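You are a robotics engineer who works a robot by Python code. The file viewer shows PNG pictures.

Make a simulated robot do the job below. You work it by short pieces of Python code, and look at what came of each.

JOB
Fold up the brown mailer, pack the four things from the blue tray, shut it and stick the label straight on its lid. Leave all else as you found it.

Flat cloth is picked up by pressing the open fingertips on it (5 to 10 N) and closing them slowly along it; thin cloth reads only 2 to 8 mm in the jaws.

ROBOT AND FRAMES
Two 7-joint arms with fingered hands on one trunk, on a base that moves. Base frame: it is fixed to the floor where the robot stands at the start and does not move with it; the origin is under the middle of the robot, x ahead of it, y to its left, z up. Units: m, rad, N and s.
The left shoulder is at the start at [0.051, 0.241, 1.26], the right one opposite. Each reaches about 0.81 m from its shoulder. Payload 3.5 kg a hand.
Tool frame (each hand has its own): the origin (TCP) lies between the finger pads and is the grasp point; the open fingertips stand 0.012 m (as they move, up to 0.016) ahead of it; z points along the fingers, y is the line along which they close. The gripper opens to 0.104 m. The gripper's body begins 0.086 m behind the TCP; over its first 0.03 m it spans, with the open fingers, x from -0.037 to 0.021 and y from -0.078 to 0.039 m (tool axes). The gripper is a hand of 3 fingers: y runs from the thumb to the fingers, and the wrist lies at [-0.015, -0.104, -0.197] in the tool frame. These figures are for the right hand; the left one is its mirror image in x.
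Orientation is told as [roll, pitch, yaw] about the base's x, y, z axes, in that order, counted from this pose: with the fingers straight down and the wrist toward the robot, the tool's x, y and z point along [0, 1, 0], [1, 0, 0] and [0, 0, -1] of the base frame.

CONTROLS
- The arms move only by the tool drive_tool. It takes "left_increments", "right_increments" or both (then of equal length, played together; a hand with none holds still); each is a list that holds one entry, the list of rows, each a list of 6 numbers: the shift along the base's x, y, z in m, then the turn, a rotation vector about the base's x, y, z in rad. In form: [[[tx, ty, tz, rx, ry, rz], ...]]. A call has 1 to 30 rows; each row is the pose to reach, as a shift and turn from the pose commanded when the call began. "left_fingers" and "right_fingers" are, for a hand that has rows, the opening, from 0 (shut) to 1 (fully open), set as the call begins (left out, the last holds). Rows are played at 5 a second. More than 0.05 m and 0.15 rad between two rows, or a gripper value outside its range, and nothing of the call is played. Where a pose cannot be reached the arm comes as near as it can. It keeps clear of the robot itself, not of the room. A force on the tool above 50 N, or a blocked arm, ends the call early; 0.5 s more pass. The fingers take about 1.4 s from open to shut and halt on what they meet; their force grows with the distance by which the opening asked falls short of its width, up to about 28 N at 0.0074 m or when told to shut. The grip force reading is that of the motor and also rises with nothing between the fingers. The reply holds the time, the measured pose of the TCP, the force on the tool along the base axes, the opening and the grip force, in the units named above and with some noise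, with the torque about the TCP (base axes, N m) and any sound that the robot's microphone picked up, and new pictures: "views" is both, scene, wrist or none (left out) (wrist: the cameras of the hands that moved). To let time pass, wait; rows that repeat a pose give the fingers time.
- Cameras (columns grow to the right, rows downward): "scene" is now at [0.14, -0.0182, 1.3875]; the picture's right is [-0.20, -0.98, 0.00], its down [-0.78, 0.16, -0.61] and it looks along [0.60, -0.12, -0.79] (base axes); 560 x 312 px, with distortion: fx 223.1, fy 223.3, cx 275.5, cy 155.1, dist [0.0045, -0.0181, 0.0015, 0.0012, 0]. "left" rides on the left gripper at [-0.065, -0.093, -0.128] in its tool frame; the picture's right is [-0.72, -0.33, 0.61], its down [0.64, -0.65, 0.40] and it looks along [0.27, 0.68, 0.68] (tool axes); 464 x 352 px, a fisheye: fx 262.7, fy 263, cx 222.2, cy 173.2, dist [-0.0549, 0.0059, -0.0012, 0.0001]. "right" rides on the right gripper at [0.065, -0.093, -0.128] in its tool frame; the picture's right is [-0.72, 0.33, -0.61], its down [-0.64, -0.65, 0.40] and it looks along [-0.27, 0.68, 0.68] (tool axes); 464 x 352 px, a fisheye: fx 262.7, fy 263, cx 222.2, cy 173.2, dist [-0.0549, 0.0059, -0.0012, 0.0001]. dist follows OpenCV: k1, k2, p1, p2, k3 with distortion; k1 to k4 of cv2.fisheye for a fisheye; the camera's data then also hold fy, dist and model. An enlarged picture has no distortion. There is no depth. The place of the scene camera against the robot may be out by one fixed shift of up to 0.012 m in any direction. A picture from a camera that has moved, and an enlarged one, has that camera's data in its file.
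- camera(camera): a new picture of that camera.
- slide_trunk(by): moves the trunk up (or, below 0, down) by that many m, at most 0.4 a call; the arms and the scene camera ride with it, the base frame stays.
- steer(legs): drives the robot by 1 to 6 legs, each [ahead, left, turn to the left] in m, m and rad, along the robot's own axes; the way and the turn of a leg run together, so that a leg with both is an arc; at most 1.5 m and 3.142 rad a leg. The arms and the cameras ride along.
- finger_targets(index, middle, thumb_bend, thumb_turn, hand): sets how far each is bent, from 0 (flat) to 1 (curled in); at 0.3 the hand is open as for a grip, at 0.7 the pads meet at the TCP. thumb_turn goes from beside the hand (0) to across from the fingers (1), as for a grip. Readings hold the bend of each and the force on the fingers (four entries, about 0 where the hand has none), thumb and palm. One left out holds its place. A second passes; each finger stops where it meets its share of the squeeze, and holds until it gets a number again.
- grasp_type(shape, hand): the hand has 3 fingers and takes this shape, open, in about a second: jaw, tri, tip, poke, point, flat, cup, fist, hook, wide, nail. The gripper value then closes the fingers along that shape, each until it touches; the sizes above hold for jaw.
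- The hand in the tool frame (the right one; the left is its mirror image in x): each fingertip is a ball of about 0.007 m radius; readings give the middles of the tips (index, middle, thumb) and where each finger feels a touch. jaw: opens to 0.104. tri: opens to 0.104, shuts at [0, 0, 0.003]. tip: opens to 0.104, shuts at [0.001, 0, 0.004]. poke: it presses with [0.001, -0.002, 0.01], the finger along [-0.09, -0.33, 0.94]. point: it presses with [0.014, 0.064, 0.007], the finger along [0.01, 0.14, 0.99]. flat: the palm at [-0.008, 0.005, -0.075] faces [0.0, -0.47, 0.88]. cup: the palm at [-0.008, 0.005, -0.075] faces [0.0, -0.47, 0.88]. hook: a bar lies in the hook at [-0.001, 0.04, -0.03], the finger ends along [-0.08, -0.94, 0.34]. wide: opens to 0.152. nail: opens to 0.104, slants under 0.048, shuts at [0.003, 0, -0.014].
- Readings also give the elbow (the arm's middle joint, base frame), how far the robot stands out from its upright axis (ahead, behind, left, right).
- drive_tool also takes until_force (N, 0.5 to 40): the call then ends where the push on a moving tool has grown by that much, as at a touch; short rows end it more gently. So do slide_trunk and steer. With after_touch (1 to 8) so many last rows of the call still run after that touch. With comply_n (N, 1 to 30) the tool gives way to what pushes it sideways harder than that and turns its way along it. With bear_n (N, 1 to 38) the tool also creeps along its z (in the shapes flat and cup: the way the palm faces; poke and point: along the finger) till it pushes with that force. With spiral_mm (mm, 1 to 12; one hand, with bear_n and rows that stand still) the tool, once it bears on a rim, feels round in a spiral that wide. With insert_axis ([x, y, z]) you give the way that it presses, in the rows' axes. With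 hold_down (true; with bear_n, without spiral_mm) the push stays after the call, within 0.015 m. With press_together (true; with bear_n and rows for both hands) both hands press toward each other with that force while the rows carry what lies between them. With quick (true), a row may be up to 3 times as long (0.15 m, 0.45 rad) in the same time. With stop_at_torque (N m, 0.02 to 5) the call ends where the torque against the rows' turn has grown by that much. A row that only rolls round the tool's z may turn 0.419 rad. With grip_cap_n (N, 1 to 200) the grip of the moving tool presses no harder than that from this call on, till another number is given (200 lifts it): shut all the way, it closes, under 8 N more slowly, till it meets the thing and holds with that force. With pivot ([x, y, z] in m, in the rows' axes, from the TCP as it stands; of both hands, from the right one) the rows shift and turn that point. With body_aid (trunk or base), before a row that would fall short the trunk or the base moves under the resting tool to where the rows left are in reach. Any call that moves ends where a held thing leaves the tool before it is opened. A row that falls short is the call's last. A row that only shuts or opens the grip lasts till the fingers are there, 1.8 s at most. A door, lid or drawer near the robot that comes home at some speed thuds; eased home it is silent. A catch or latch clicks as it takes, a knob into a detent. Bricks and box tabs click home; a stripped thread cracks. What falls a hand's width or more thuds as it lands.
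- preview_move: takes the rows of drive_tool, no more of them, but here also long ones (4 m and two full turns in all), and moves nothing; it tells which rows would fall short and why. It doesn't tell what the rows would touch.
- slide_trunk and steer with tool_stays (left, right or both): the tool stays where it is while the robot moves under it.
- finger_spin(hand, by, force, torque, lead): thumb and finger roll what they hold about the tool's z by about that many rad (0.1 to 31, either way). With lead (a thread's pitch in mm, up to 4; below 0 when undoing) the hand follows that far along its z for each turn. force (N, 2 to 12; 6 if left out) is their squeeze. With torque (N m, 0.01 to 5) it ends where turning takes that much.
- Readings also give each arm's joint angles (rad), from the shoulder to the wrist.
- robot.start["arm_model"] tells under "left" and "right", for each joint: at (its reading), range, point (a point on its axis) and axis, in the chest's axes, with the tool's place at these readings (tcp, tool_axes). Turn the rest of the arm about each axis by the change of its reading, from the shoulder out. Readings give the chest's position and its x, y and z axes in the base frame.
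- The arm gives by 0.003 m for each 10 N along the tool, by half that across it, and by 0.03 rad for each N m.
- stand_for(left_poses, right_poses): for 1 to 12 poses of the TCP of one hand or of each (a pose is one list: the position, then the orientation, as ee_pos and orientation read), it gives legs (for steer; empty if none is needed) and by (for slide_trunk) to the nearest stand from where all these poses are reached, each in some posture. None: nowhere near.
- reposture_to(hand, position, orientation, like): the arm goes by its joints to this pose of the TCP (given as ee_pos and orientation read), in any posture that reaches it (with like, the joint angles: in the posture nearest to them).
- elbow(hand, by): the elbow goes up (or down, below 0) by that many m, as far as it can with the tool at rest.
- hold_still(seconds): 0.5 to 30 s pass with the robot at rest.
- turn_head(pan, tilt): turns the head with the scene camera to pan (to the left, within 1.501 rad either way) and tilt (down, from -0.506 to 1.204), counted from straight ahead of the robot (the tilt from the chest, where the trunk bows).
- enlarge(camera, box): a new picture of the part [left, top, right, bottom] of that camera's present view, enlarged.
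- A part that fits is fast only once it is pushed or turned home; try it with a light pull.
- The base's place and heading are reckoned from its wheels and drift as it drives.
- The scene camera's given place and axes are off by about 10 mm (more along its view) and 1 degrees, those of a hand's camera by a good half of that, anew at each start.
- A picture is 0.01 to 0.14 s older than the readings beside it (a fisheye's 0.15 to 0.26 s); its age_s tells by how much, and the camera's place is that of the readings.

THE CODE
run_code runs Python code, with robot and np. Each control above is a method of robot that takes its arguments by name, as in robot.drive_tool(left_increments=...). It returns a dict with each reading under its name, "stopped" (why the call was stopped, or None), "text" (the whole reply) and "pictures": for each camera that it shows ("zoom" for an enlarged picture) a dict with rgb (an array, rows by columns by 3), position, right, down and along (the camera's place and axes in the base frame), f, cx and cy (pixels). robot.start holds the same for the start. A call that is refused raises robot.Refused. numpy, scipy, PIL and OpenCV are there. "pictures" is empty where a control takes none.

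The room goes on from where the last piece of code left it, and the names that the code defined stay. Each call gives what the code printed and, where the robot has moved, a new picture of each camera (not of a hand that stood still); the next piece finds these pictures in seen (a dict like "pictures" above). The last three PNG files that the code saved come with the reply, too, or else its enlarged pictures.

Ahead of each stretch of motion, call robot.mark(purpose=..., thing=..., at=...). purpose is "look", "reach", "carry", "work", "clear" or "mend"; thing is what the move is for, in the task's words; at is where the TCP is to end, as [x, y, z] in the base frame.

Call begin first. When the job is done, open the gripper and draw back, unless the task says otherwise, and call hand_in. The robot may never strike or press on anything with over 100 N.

Request:
begin()

```text
The code runs in /workdir/runs/start0.
t: 0.0
left_ee_pos: [0.4264, 0.1136, 1.0131]
left_orientation: [0.001, 0.001, 0.001]
left_contact_force: [0.1, 0.0, 0.2]
left_wrist_torque: [0.02, -0.01, -0.01]
left_gripper_width: 0.1035
left_grip_force: 0.0
left_shape: jaw
left_bend: [0.3, 0.3, 0.3, 0.97]
left_finger forces: [0.1, 0.0, 0.1, 0.1, 0.0, 0.0]
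left_fingertips: [[-0.0056, 0.0573, 0.0021], [0.0107, 0.0588, 0.004], [-0.0004, -0.0586, 0.0025]]
left_joint angles: [0.428, -0.058, -0.414, 2.276, -0.19, -2.009, 0.3]
left_elbow: [0.1758, 0.2108, 0.9857]
right_ee_pos: [0.4173, -0.219, 1.0143]
right_orientation: [0.0, 0.001, -0.002]
right_contact_force: [-0.7, 0.3, -0.2]
right_wrist_torque: [0.0, 0.0, 0.0]
right_gripper_width: 0.1036
right_grip_force: 0.1
right_shape: jaw
right_bend: [0.3, 0.3, 0.3, 0.97]
right_finger forces: [0.0, 0.0, 0.0, 0.0, 0.1, 0.0]
right_fingertips: [[0.006, 0.058, 0.003], [-0.011, 0.0588, 0.0042], [0.0005, -0.0588, 0.0017]]
right_joint angles: [0.377, 0.215, -0.129, 2.393, 0.169, -2.002, 0.269]
right_elbow: [0.1609, -0.3, 0.9831]
trunk travel left (down, up): [-0.355, 0.399]
robot x, y, heading: [-0.0001, 0.0036, 0.002]
stands out: [0.501, 0.24, 0.296, 0.358]
chest position: [0.0311, -0.0004, 1.262]
chest axes: [[0.9962, 0.0, -0.0874], [0.0, 1.0, 0.0], [0.0874, 0.0, 0.9962]]
head pan, tilt: [-0.201, 0.915]
at 0 s; pictures: scene, right, left
```

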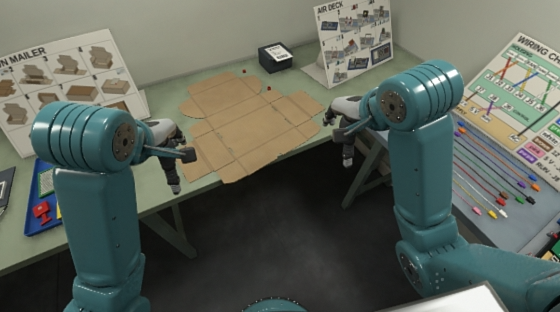

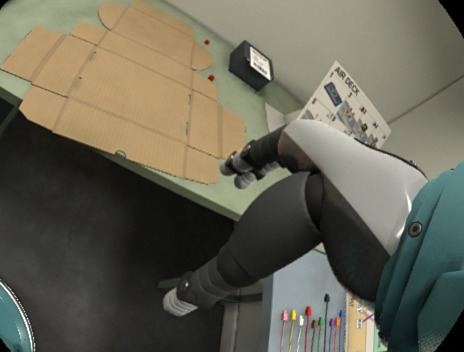

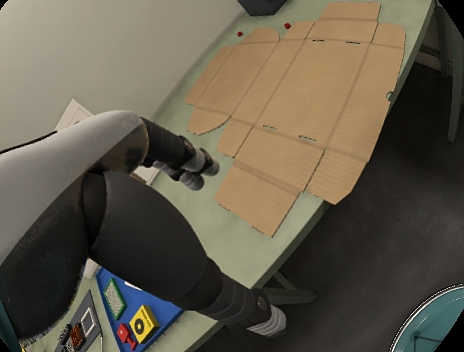

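```python
print(robot.start.keys())
print(robot.start['arm_model'])
import os
print(os.getcwd(), os.listdir('.'))
z=robot.enlarge(camera='scene', box=[0,20,160,160])
z2=robot.enlarge(camera='scene', box=[160,40,340,195])
z3=robot.enlarge(camera='scene', box=[0,140,130,250])
print({k:v for k,v in z['pictures']['zoom'].items() if k!='rgb'}, z['pictures']['zoom']['rgb'].shape)
```

```text
dict_keys(['stopped', 'text', 't', 'left_ee_pos', 'left_orientation', 'left_contact_force', 'left_wrist_torque', 'left_gripper_width', 'left_grip_force', 'left_shape', 'left_bend', 'left_finger forces', 'left_fingertips', 'left_joint angles', 'left_elbow', 'right_ee_pos', 'right_orientation', 'right_contact_force', 'right_wrist_torque', 'right_gripper_width', 'right_grip_force', 'right_shape', 'right_bend', 'right_finger forces', 'right_fingertips', 'right_joint angles', 'right_elbow', 'trunk travel left (down, up)', 'robot x, y, heading', 'stands out', 'chest position', 'chest axes', 'head pan, tilt', 'pictures', 'arm_model'])
{'left': {'at': [0.42761, -0.05829, -0.41364, 2.27591, -0.19094, -2.00905, 0.3002], 'range': [[-1.15192, 2.96706], [-0.40143, 2.56563], [-2.56563, 2.56563], [0.03491, 2.51327], [-2.86234, 2.86234], [-2.00713, 2.00713], [-3.00197, 3.00197]], 'point': [[0.02, 0.1735, 0.0], [0.02, 0.2405, 0.0], [0.0575, 0.2352, -0.0822], [0.1685, 0.2114, -0.2625], [0.2249, 0.1788, -0.1952], [0.2928, 0.1281, -0.0259], [0.3296, 0.1281, -0.0668]], 'axis': [[0.0, -1.0, 0.0], [0.91, 0.0, 0.4147], [-0.414, 0.0583, 0.9084], [-0.3879, -0.9141, -0.1181], [-0.3588, 0.2678, -0.8942], [-0.2197, -0.9553, -0.1979], [-0.6692, -0.0001, 0.7431]], 'slides': [False, False, False, False, False, False, False], 'tcp': [0.4141, 0.113, -0.2133], 'tool_axes': [[-0.0001, 1.0, 0.0], [0.9962, 0.0001, 0.0873], [0.0873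, 0.0, -0.9962]]}, 'right': {'at': [0.37717, 0.2145, -0.12915, 2.39197, 0.1693, -2.00137, 0.26878], 'range': [[-1.15192, 2.96706], [-0.40143, 2.56563], [-2.56563, 2.56563], [0.03491, 2.51327], [-2.86234, 2.86234], [-2.00713, 2.00713], [-3.00197, 3.00197]], 'point': [[0.02, -0.1735, 0.0], [0.02, -0.2405, 0.0], [0.0526, -0.2598, -0.0822], [0.1553, -0.3011, -0.2642], [0.2151, -0.2811, -0.195], [0.2854, -0.2354, -0.0253], [0.3222, -0.2354, -0.0661]], 'axis': [[0.0, -1.0, 0.0], [-0.9297, 0.0, -0.3684], [0.3599, -0.2129, -0.9084], [0.042, -0.9689, 0.2437], [0.3716, 0.2416, 0.8964], [0.1977, -0.964, 0.1778], [0.6692, 0.0002, -0.743]], 'slides': [False, False, False, False, False, False, False], 'tcp': [0.4067, -0.2203, -0.2126], 'tool_axes': [[-0.0004, 1.0, -0.0001], [0.9962, 0.0004, 0.0873], [0.0873, -0.0001, -0.9962]]}}
/workdir/runs/start0 ['now.json', '.link', '.new', '.mark', '.shown', 'printed.txt', 'pics']
{'position': array([ 0.14  , -0.0182,  1.3875]), 'right': array([-0.1994, -0.9799,  0.    ]), 'down': array([-0.7763,  0.158 , -0.6103]), 'along': array([ 0.5981, -0.1217, -0.7922]), 'f': 451.3, 'cx': 665.1, 'cy': 301.9, 'age_s': 0.037} (312, 560, 3)
at 0 s; pictures: 002_zoom.png, 003_zoom.png, 004_zoom.png
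```

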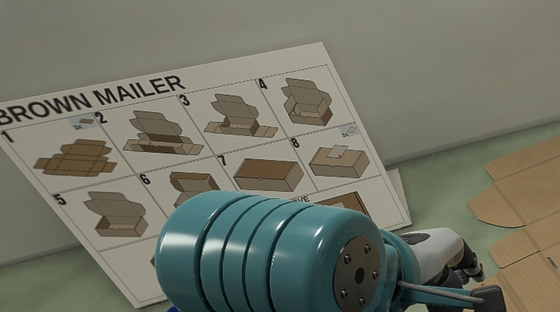

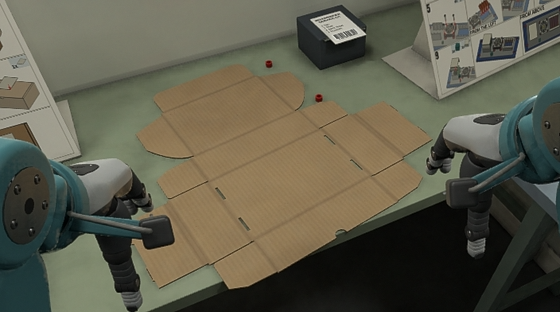

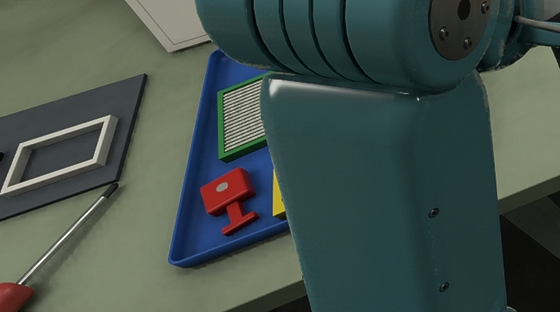

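```python
z=robot.enlarge(camera='scene', box=[-5,45,65,110]) if False else robot.enlarge(camera='scene', box=[0,50,70,90])
z2=robot.enlarge(camera='scene', box=[50,35,130,85])
z3=robot.enlarge(camera='scene', box=[50,65,130,115])
```

```text
at 0 s; pictures: 005_zoom.png, 006_zoom.png, 007_zoom.png
```

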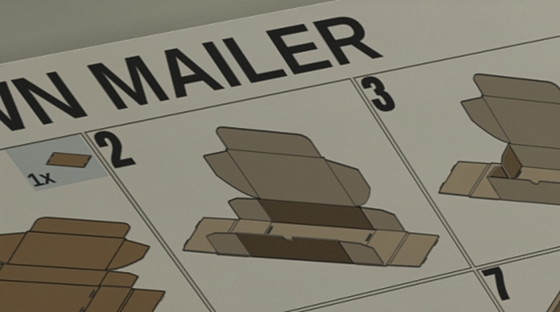

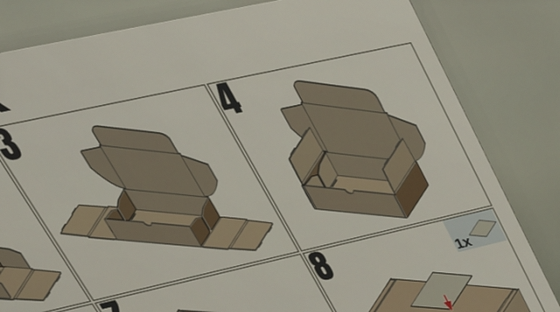

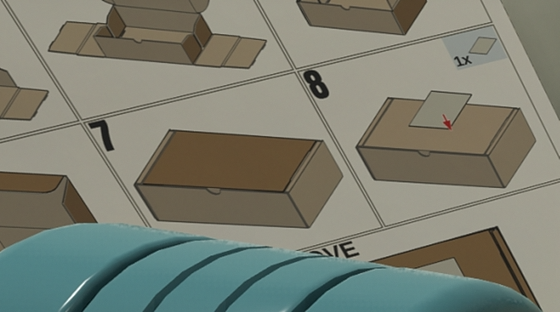

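```python
z=robot.enlarge(camera='scene', box=[0,85,70,130])
z2=robot.enlarge(camera='scene', box=[245,35,315,80])
z3=robot.enlarge(camera='scene', box=[170,60,330,190])
```

```text
at 0 s; pictures: 008_zoom.png, 009_zoom.png, 010_zoom.png
```

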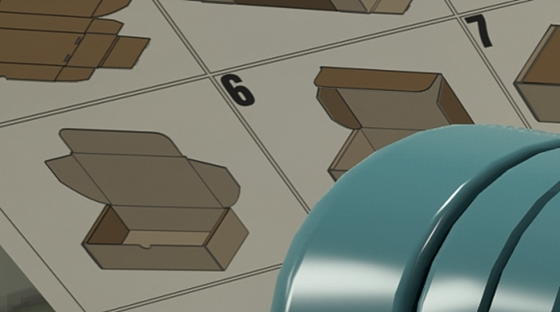

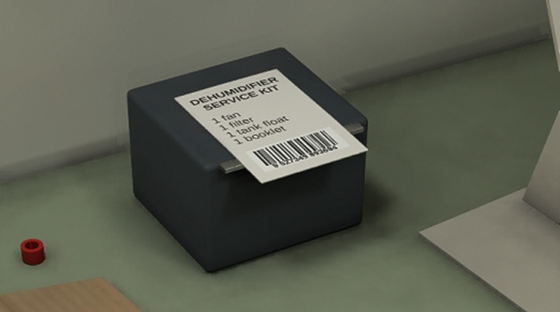

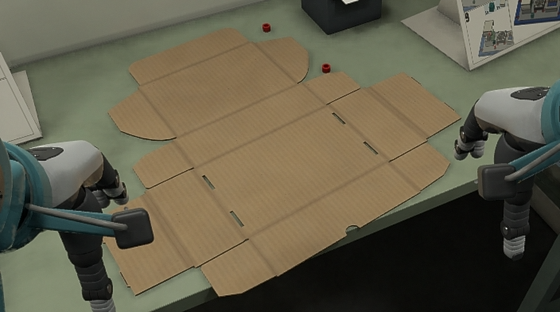

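```python
z=robot.enlarge(camera='left', box=[175,0,420,245])
z2=robot.enlarge(camera='right', box=[0,0,280,200])
z3=robot.enlarge(camera='left', box=[50,250,200,352])
for zz in (z,z2,z3): print({k:v for k,v in zz['pictures']['zoom'].items() if k!='rgb'}, zz['pictures']['zoom']['rgb'].shape)
```

```text
{'position': array([0.3312, 0.0489, 1.1398]), 'right': array([-0.3265, -0.7198, -0.6127]), 'down': array([-0.6531,  0.6403, -0.4042]), 'along': array([ 0.6833,  0.2682, -0.6791]), 'f': 296.7, 'cx': 65.7, 'cy': 350.5, 'age_s': 0.152} (464, 464, 3)
{'position': array([ 0.3237, -0.155 ,  1.1429]), 'right': array([ 0.3277, -0.7181,  0.6141]), 'down': array([-0.6522, -0.6421, -0.4029]), 'along': array([ 0.6835, -0.2684, -0.6787]), 'f': 191.8, 'cx': 411.2, 'cy': 411.2, 'age_s': 0.227} (464, 464, 3)
{'position': array([0.3312, 0.0489, 1.1398]), 'right': array([-0.3265, -0.7198, -0.6127]), 'down': array([-0.6531,  0.6403, -0.4042]), 'along': array([ 0.6833,  0.2682, -0.6791]), 'f': 474.2, 'cx': 505.3, 'cy': -102.3, 'age_s': 0.152} (464, 464, 3)
at 0 s; pictures: 011_zoom.png, 012_zoom.png, 013_zoom.png
```

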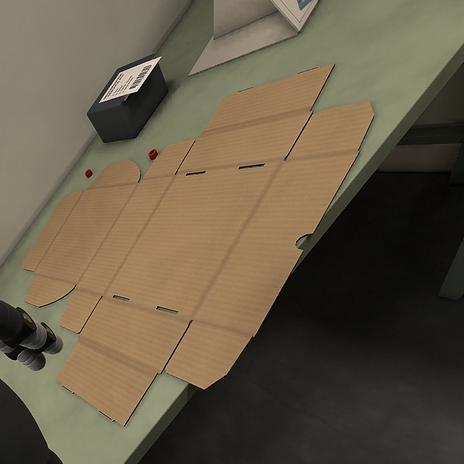

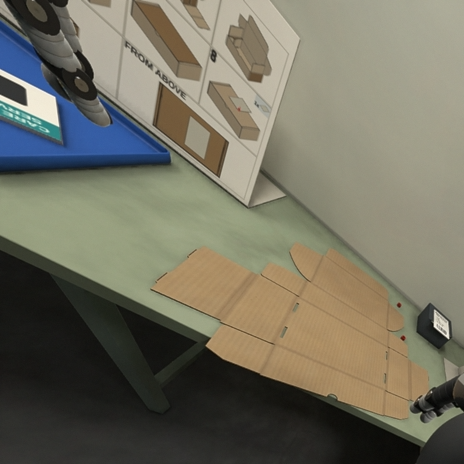

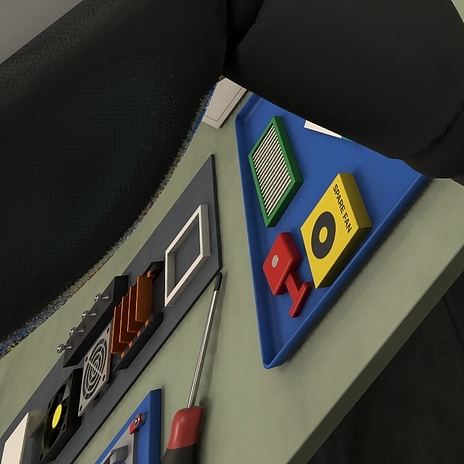

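```python
import numpy as np, cv2
from PIL import Image, ImageDraw
from scipy.spatial.transform import Rotation as Rot
np.set_printoptions(precision=4, suppress=True, linewidth=160)
print({c:{k:v for k,v in p.items() if k!='rgb'} for c,p in robot.start['pictures'].items()})
def camR(p): return np.array([p['right'],p['down'],p['along']],float)
def ray(p,u,v):
    fx=p['f']; fy=p.get('fy',fx)
    x=(u-p['cx'])/fx; y=(v-p['cy'])/fy
    if 'dist' in p and p['dist'] is not None:
        K=np.array([[fx,0,p['cx']],[0,fy,p['cy']],[0,0,1.]])
        pt=np.array([[[u,v]]],float)
        if 'fish' in str(p.get('model','')):
            x,y=cv2.fisheye.undistortPoints(pt,K,np.array(p['dist'],float))[0,0]
        else:
            x,y=cv2.undistortPoints(pt,K,np.array(p['dist'],float))[0,0]
    d=camR(p).T@np.array([x,y,1.]); return np.array(p['position'],float), d/np.linalg.norm(d)
def proj(p,P):
    P=np.atleast_2d(np.array(P,float)); c=(P-np.array(p['position']))@camR(p).T
    fx=p['f']; fy=p.get('fy',fx)
    if 'dist' in p and p['dist'] is not None:
        d=np.array(p['dist'],float)
        if 'fish' in str(p.get('model','')):
            r=np.hypot(c[:,0],c[:,1]); th=np.arctan2(r,c[:,2]); thd=th*(1+d[0]*th**2+d[1]*th**4+d[2]*th**6+d[3]*th**8)
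            x=c[:,0]/np.maximum(r,1e-9)*thd; y=c[:,1]/np.maximum(r,1e-9)*thd
        else:
            x0=c[:,0]/c[:,2]; y0=c[:,1]/c[:,2]; r2=x0**2+y0**2; k=1+d[0]*r2+d[1]*r2**2+d[4]*r2**3
            x=x0*k+2*d[2]*x0*y0+d[3]*(r2+2*x0**2); y=y0*k+d[2]*(r2+2*y0**2)+2*d[3]*x0*y0
    else:
        x=c[:,0]/c[:,2]; y=c[:,1]/c[:,2]
    return np.stack([fx*x+p['cx'],fy*y+p['cy']],1)
def onz(p,u,v,z):
    o,d=ray(p,u,v); return o+d*(z-o[2])/d[2]
def tri(*obs):
    A=np.zeros((3,3)); b=np.zeros(3); L=[]
    for p,u,v in obs:
        o,d=ray(p,u,v); M=np.eye(3)-np.outer(d,d); A+=M; b+=M@o; L.append((o,M))
    X=np.linalg.solve(A,b); return X,[round(float(np.linalg.norm(M@(X-o))),4) for o,M in L]
def Z(cam,box):
    return robot.enlarge(camera=cam,box=[int(round(b)) for b in box])['pictures']['zoom']
def save(img,name,scale=1):
    im=Image.fromarray(np.asarray(img).astype(np.uint8))
    if scale!=1: im=im.resize((int(im.width*scale),int(im.height*scale)),Image.LANCZOS)
    im.save(name)
S0=Z('scene',[170,60,330,190]); L0=Z('left',[175,0,420,245]); R0=Z('right',[0,0,250,190])
P1=Z('right',[0,0,110,60])
save(S0['rgb'],'a.png',2); save(L0['rgb'],'b.png',2.4); save(R0['rgb'],'c.png',2.4)
```

```text
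{'scene': {'position': array([ 0.14  , -0.0182,  1.3875]), 'right': array([-0.1994, -0.9799,  0.    ]), 'down': array([-0.7763,  0.158 , -0.6103]), 'along': array([ 0.5981, -0.1217, -0.7922]), 'f': 223.1, 'cx': 275.5, 'cy': 155.1, 'fy': 223.3, 'dist': array([ 0.0045, -0.0181,  0.0015,  0.0012,  0.    ]), 'model': 'radial', 'age_s': 0.037}, 'right': {'position': array([ 0.3237, -0.155 ,  1.1429]), 'right': array([ 0.3277, -0.7181,  0.6141]), 'down': array([-0.6522, -0.6421, -0.4029]), 'along': array([ 0.6835, -0.2684, -0.6787]), 'f': 262.7, 'cx': 222.2, 'cy': 173.2, 'fy': 263.0, 'dist': array([-0.0549,  0.0059, -0.0012,  0.0001]), 'model': 'fisheye', 'age_s': 0.227}, 'left': {'position': array([0.3312, 0.0489, 1.1398]), 'right': array([-0.3265, -0.7198, -0.6127]), 'down': array([-0.6531,  0.6403, -0.4042]), 'along': array([ 0.6833,  0.2682, -0.6791]), 'f': 262.7, 'cx': 222.2, 'cy': 173.2, 'fy': 263.0, 'dist': array([-0.0549,  0.0059, -0.0012,  0.0001]), 'model': 'fisheye', 'age_s': 0.152}}
at 0 s; pictures: a.png, b.png, c.png
```

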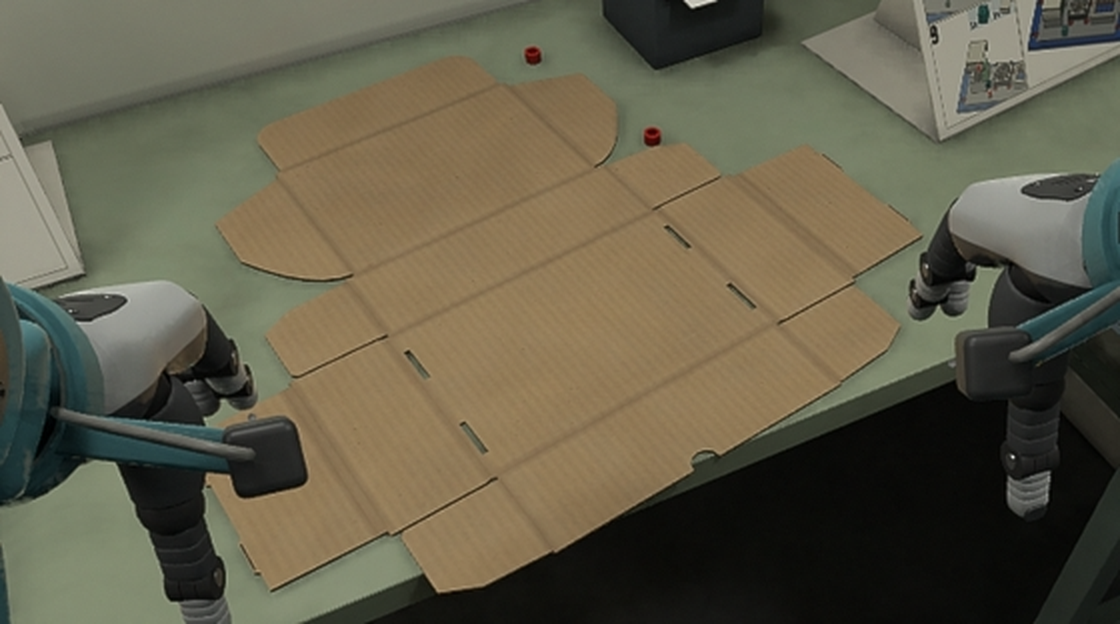

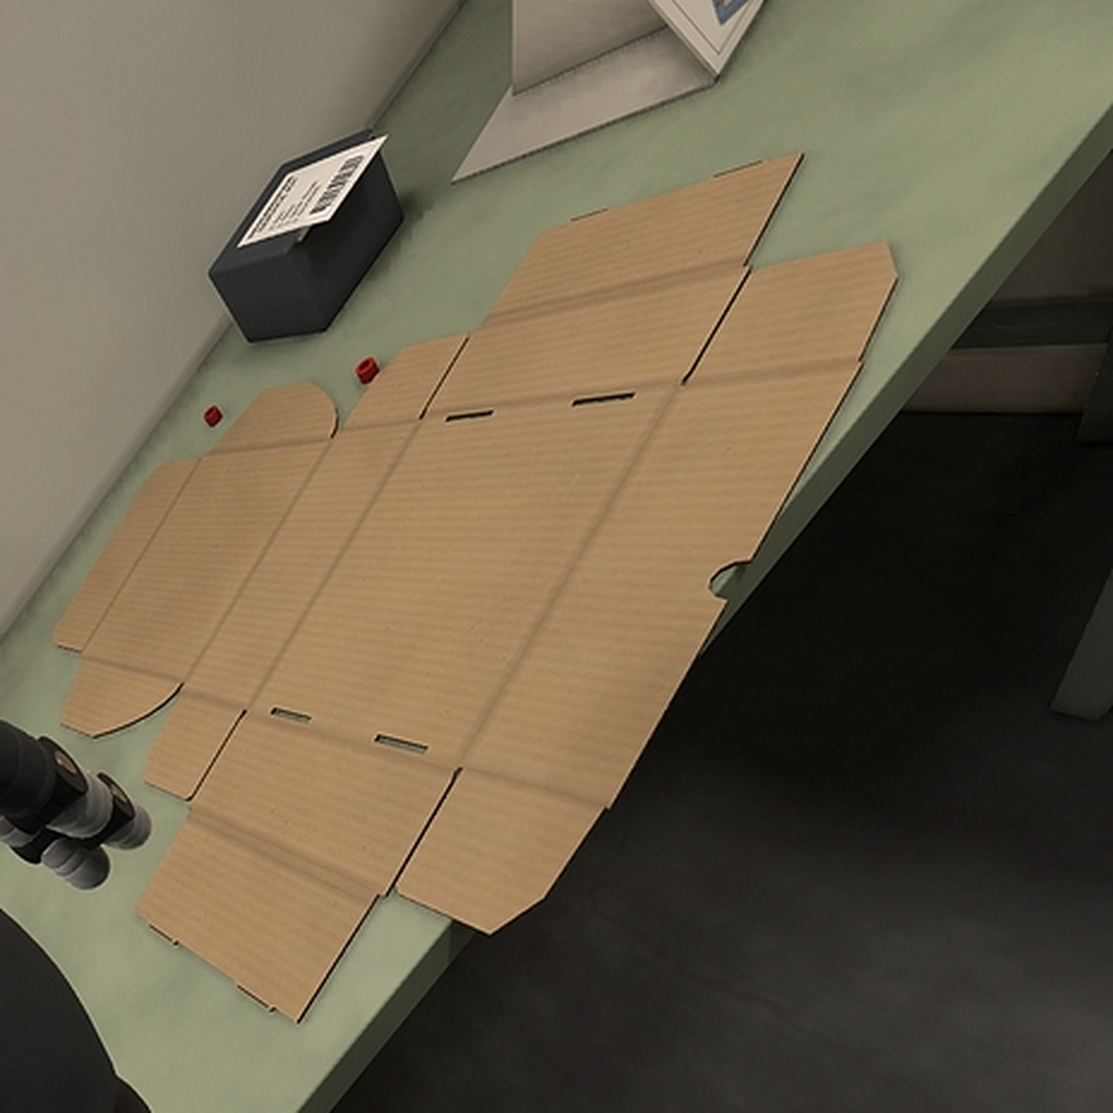

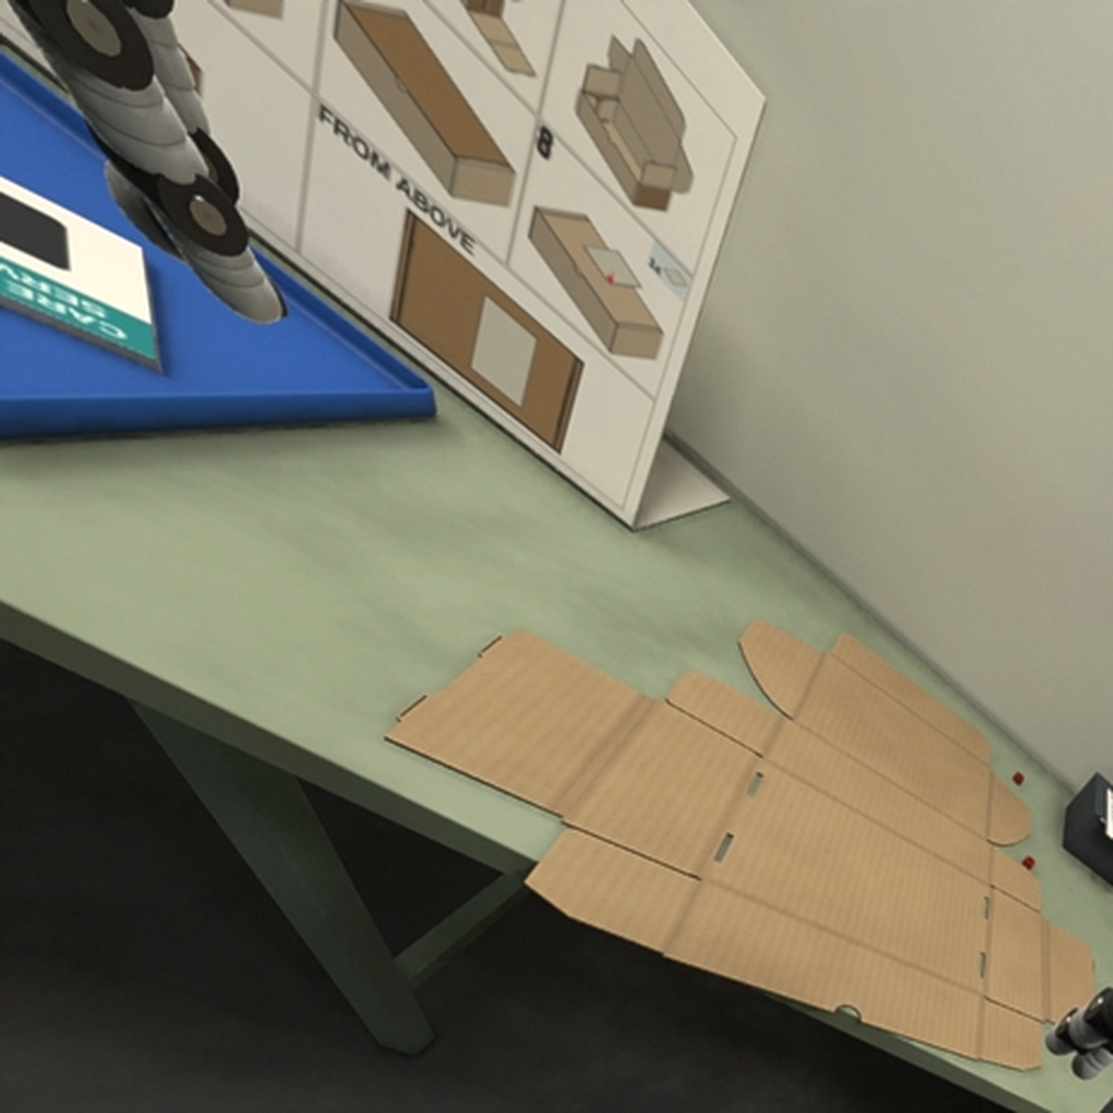

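```python
def S(u,v): return (S0,(u+.5)/2-.5,(v+.5)/2-.5)
def L(u,v): return (L0,(u+.5)/2.4-.5,(v+.5)/2.4-.5)
def R(u,v): return (R0,(u+.5)/2.4-.5,(v+.5)/2.4-.5)
pts={
'slotLF':(S(473,437),L(402,743),R(724,847)),
'slotLB':(S(417,364),L(291,714),R(755,784)),
'slotRF':(S(741,295),L(603,398),R(983,965)),
'slotRB':(S(678,236),L(469,415),R(987,908)),
'innerLF':(S(272,589),L(299,1020),R(386,738)),
'earLF':(S(437,592),L(490,934),R(526,882)),
'red1':(S(653,135),L(367,369),R(1029,862)),
'red2':(S(533,54),L(212,415),R(1019,778)),
}
for k,o in pts.items():
    print(k, tri(*o), '| LR', tri(*o[1:]), '| SL',tri(*o[:2]),'| SR',tri(o[0],o[2]))
```

```text
slotLF (array([0.6052, 0.0256, 0.8059]), [0.0172, 0.0076, 0.0098]) | LR (array([0.5977, 0.0218, 0.8024]), [0.0014, 0.0014]) | SL (array([0.5408, 0.0267, 0.8924]), [0.0101, 0.0101]) | SR (array([0.6221, 0.0328, 0.7903]), [0.013, 0.013])
slotLB (array([0.6872, 0.0625, 0.7997]), [0.0166, 0.0066, 0.0112]) | LR (array([0.6738, 0.0578, 0.8017]), [0.0032, 0.0032]) | SL (array([0.6755, 0.0611, 0.8194]), [0.0113, 0.0113]) | SR (array([0.703 , 0.0701, 0.7871]), [0.0134, 0.0134])
slotRF (array([ 0.6917, -0.1811,  0.818 ]), [0.0166, 0.0064, 0.0105]) | LR (array([ 0.6826, -0.1823,  0.8155]), [0.0024, 0.0024]) | SL (array([ 0.6834, -0.1748,  0.8331]), [0.0112, 0.0112]) | SR (array([ 0.7552, -0.1904,  0.7612]), [0.012, 0.012])
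slotRB (array([ 0.7748, -0.1492,  0.81  ]), [0.0168, 0.0063, 0.012]) | LR (array([ 0.758 , -0.149 ,  0.8126]), [0.0039, 0.0039]) | SL (array([ 0.7712, -0.147 ,  0.8207]), [0.0111, 0.0111]) | SR (array([ 0.8402, -0.1525,  0.7589]), [0.0124, 0.0124])
innerLF (array([0.5129, 0.1603, 0.7986]), [0.0178, 0.0084, 0.0096]) | LR (array([0.5091, 0.1607, 0.7877]), [0.0, 0.0]) | SL (array([0.4185, 0.1091, 0.9687]), [0.0056, 0.0056]) | SR (array([0.5208, 0.1654, 0.7934]), [0.0135, 0.0135])
earLF (array([0.4871, 0.0563, 0.8065]), [0.017, 0.0089, 0.0089]) | LR (array([0.4841, 0.0542, 0.7951]), [0.0013, 0.0013]) | SL (array([0.4252, 0.0497, 0.9303]), [0.003, 0.003]) | SR (array([0.4987, 0.0624, 0.7944]), [0.0124, 0.0124])
red1 (array([ 0.9083, -0.152 ,  0.8094]), [0.0171, 0.0068, 0.0144]) | LR (array([ 0.8763, -0.1487,  0.8186]), [0.0054, 0.0054]) | SL (array([ 0.9221, -0.1564,  0.8089]), [0.0107, 0.0107]) | SR (array([ 0.9854, -0.1547,  0.7603]), [0.0134, 0.0134])
red2 (array([ 1.0692, -0.0634,  0.801 ]), [0.0162, 0.0069, 0.0166]) | LR (array([ 1.0194, -0.0634,  0.8155]), [0.0071, 0.0071]) | SL (array([ 1.1104, -0.0702,  0.7879]), [0.0087, 0.0087]) | SR (array([ 1.132 , -0.0572,  0.7671]), [0.0146, 0.0146])
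at 0 s; pictures: none, as the robot has not moved
```

```python
def ortho(p,z,x0,x1,y0,y1,res=0.001,grid=0.05,frame=None):
    # picture: up=+x, left=+y ; frame=(origin xy, yaw)
    xs=np.arange(x1,x0,-res); ys=np.arange(y1,y0,-res)
    X,Y=np.meshgrid(xs,ys,indexing='ij')
    if frame is not None:
        o,a=frame; c,s=np.cos(a),np.sin(a); X,Y=o[0]+c*X-s*Y,o[1]+s*X+c*Y
    P=np.stack([X.ravel(),Y.ravel(),np.full(X.size,z)],1)
    uv=proj(p,P).astype(np.float32)
    m=cv2.remap(np.ascontiguousarray(p['rgb']),uv[:,0].reshape(X.shape),uv[:,1].reshape(X.shape),cv2.INTER_CUBIC)
    im=Image.fromarray(m); d=ImageDraw.Draw(im,'RGBA')
    if grid:
        for gx in np.arange(np.ceil(x0/grid)*grid,x1,grid):
            r=(x1-gx)/res; d.line([(0,r),(im.width,r)],fill=(0,255,255,50)); d.text((2,r-10),'%.2f'%gx,fill=(255,255,0,255))
        for gy in np.arange(np.ceil(y0/grid)*grid,y1,grid):
            c=(y1-gy)/res; d.line([(c,0),(c,im.height)],fill=(0,255,255,50)); d.text((c+2,2),'%.2f'%gy,fill=(255,255,0,255))
    return np.array(im)
sc=robot.start['pictures']['scene']
save(ortho(sc,0.80,0.1,1.3,-0.9,0.9,0.0015,0.1),'a.png')
save(ortho(S0,0.80,0.4,1.2,-0.5,0.35,0.0008),'b.png')
save(ortho(L0,0.80,0.4,1.2,-0.5,0.35,0.0008),'c.png')
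```

```text
at 0 s; pictures: a.png, b.png, c.png
```

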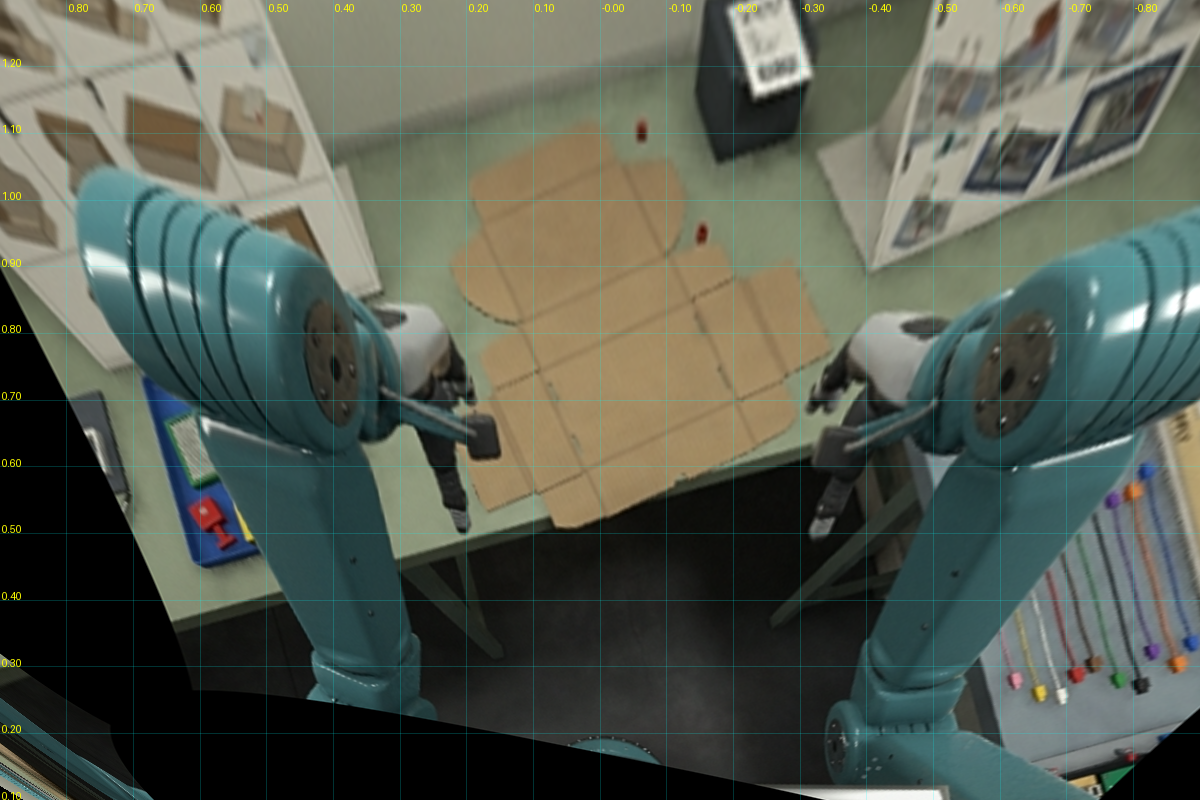

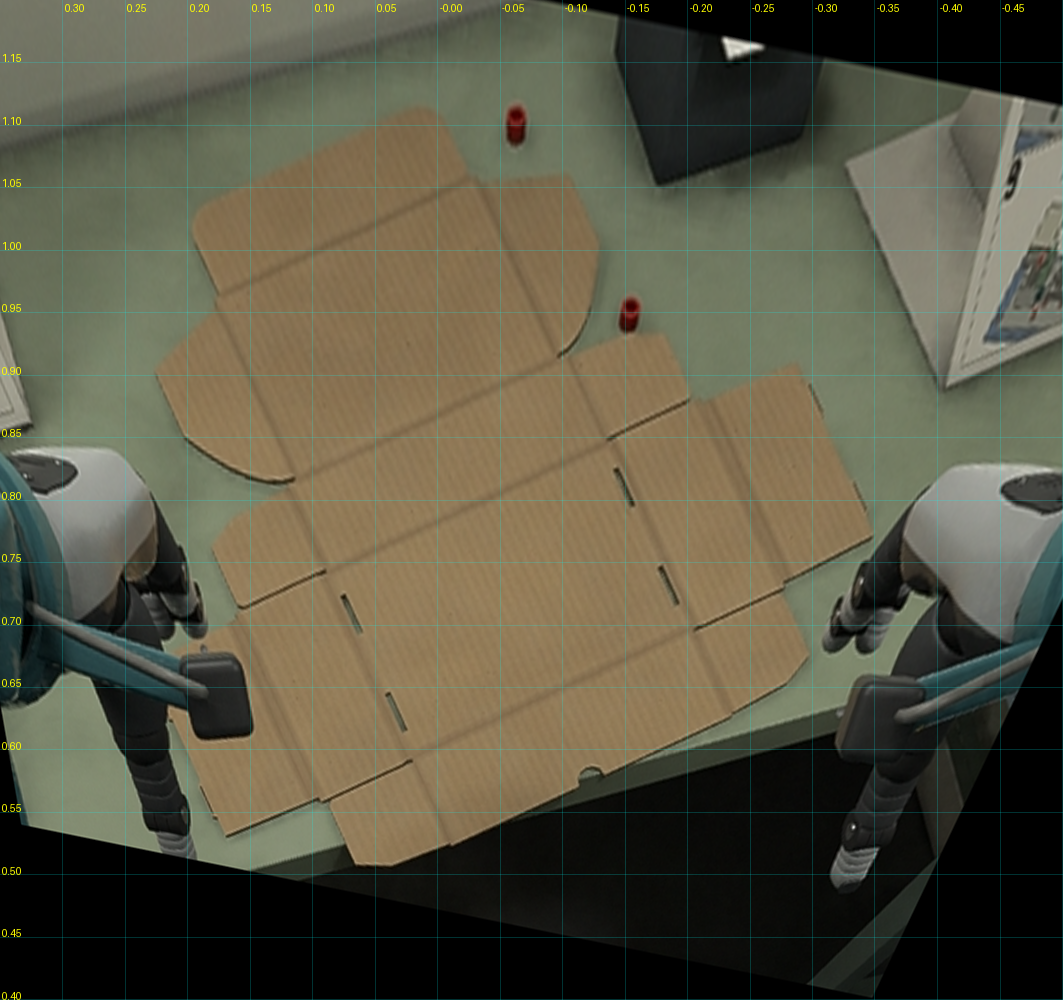

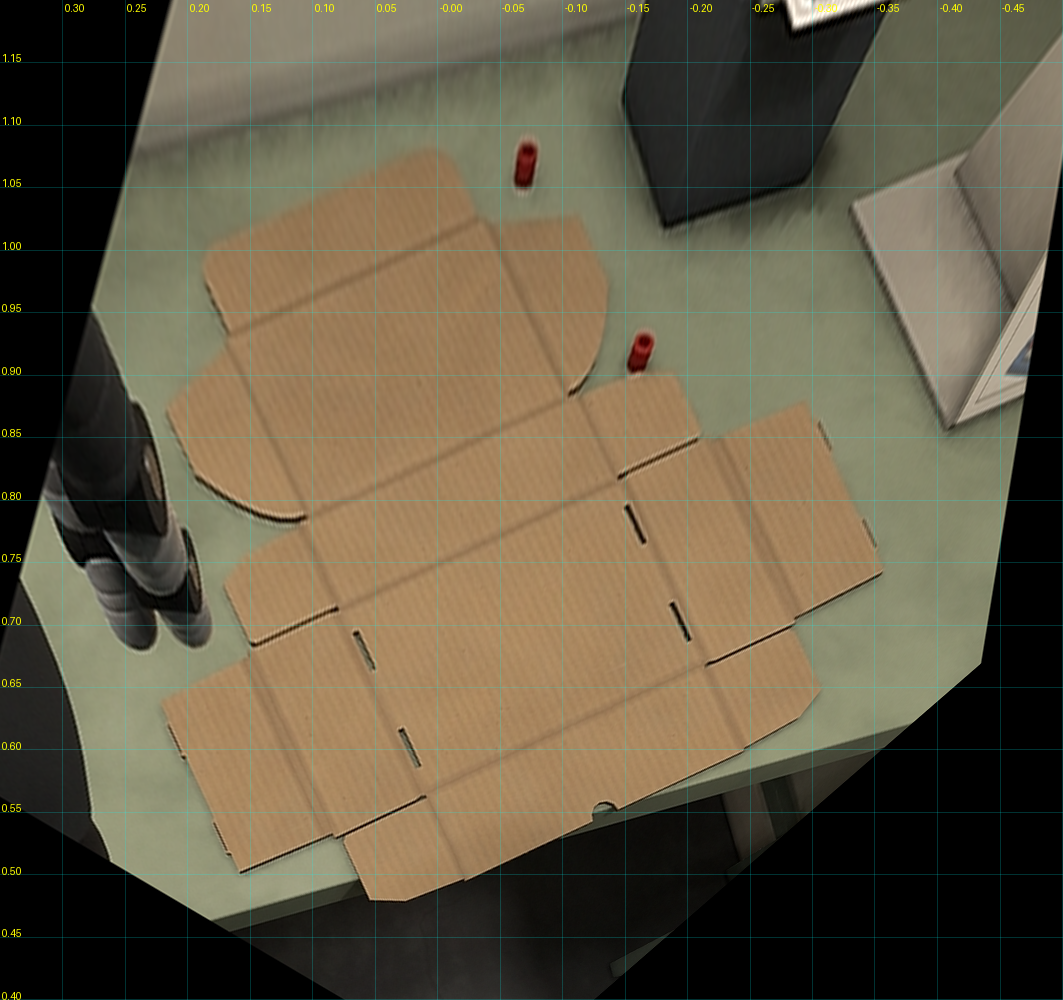

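```python
a=Z('left',[205,150,305,250]); b=Z('left',[180,50,280,150]); c=Z('left',[290,0,400,90])
save(a['rgb'],'a.png',2); save(b['rgb'],'b.png',2); save(c['rgb'],'c.png',2)
```

```text
at 0 s; pictures: a.png, b.png, c.png
```

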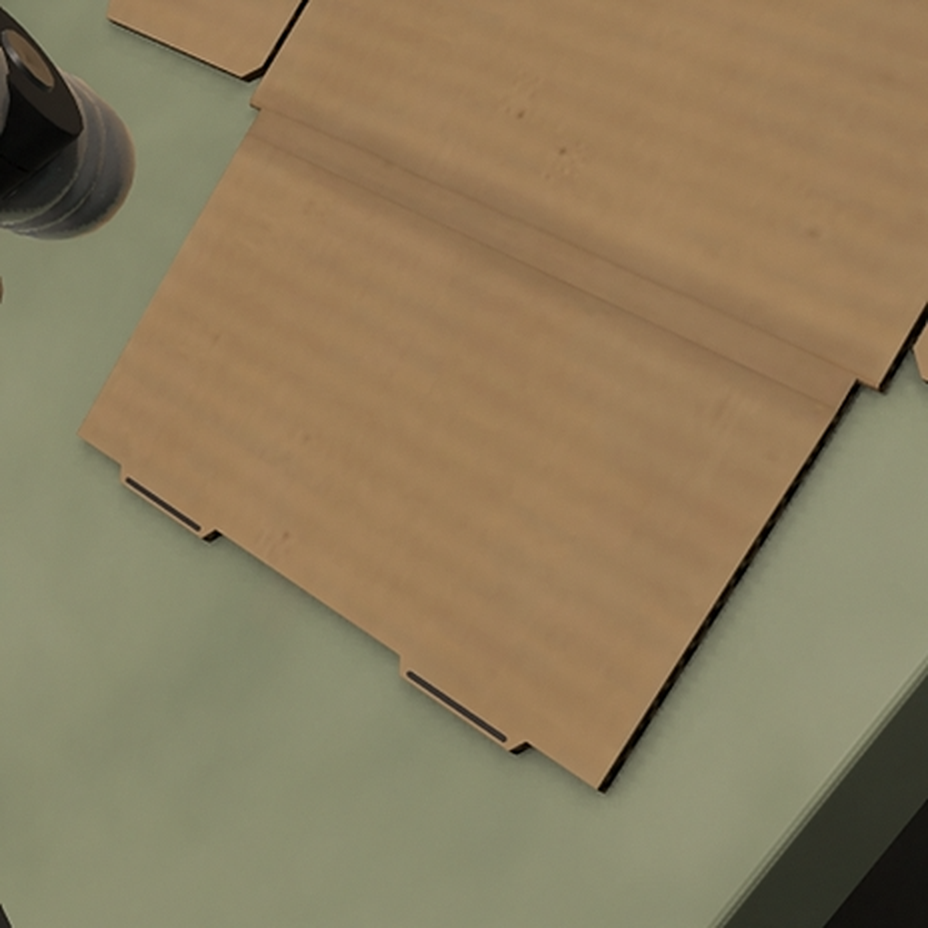

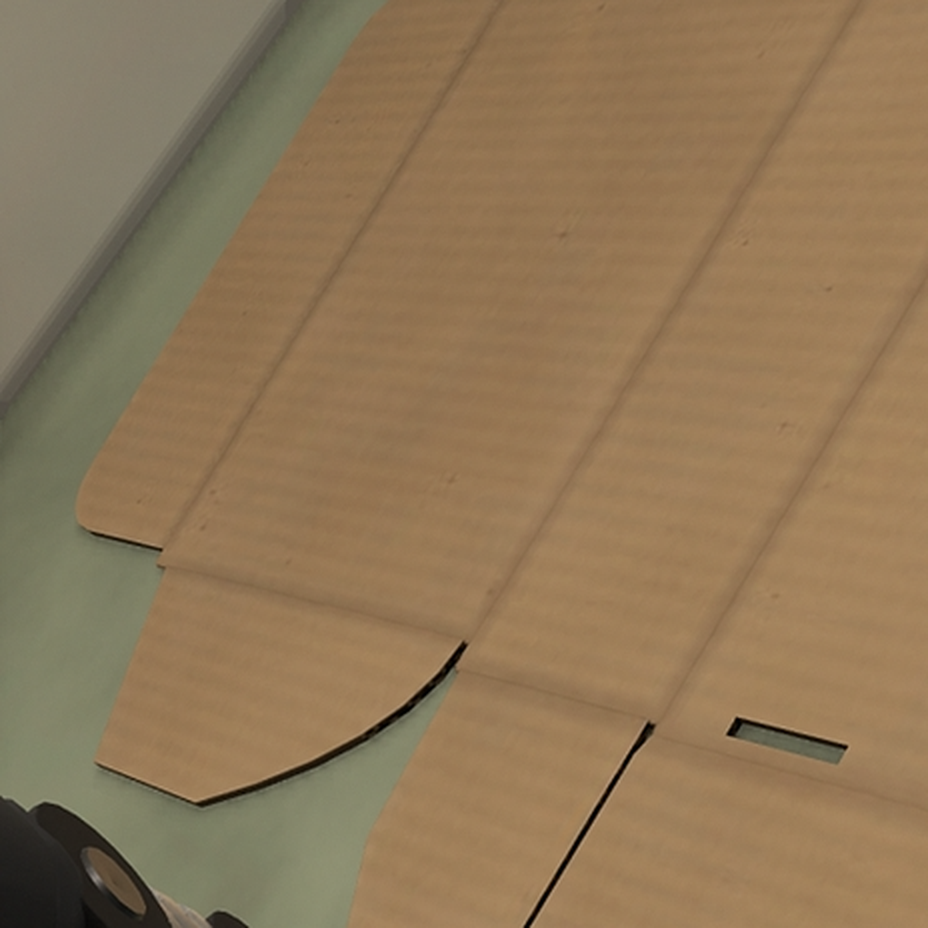

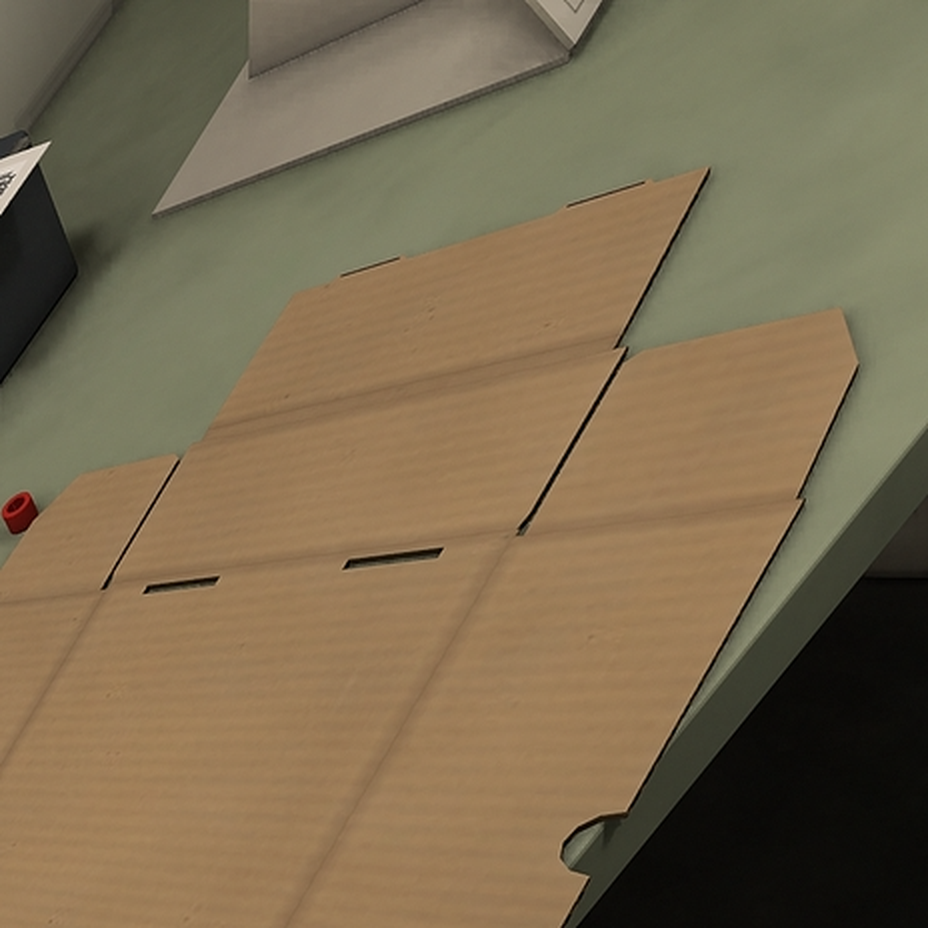

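```python
a=Z('left',[150,125,230,205]); b=Z('left',[220,275,300,352]); c=Z('scene',[135,105,205,200])
save(a['rgb'],'a.png',1.6); save(b['rgb'],'b.png',1.6); save(c['rgb'],'c.png',2)
```

```text
at 0 s; pictures: a.png, b.png, c.png
```

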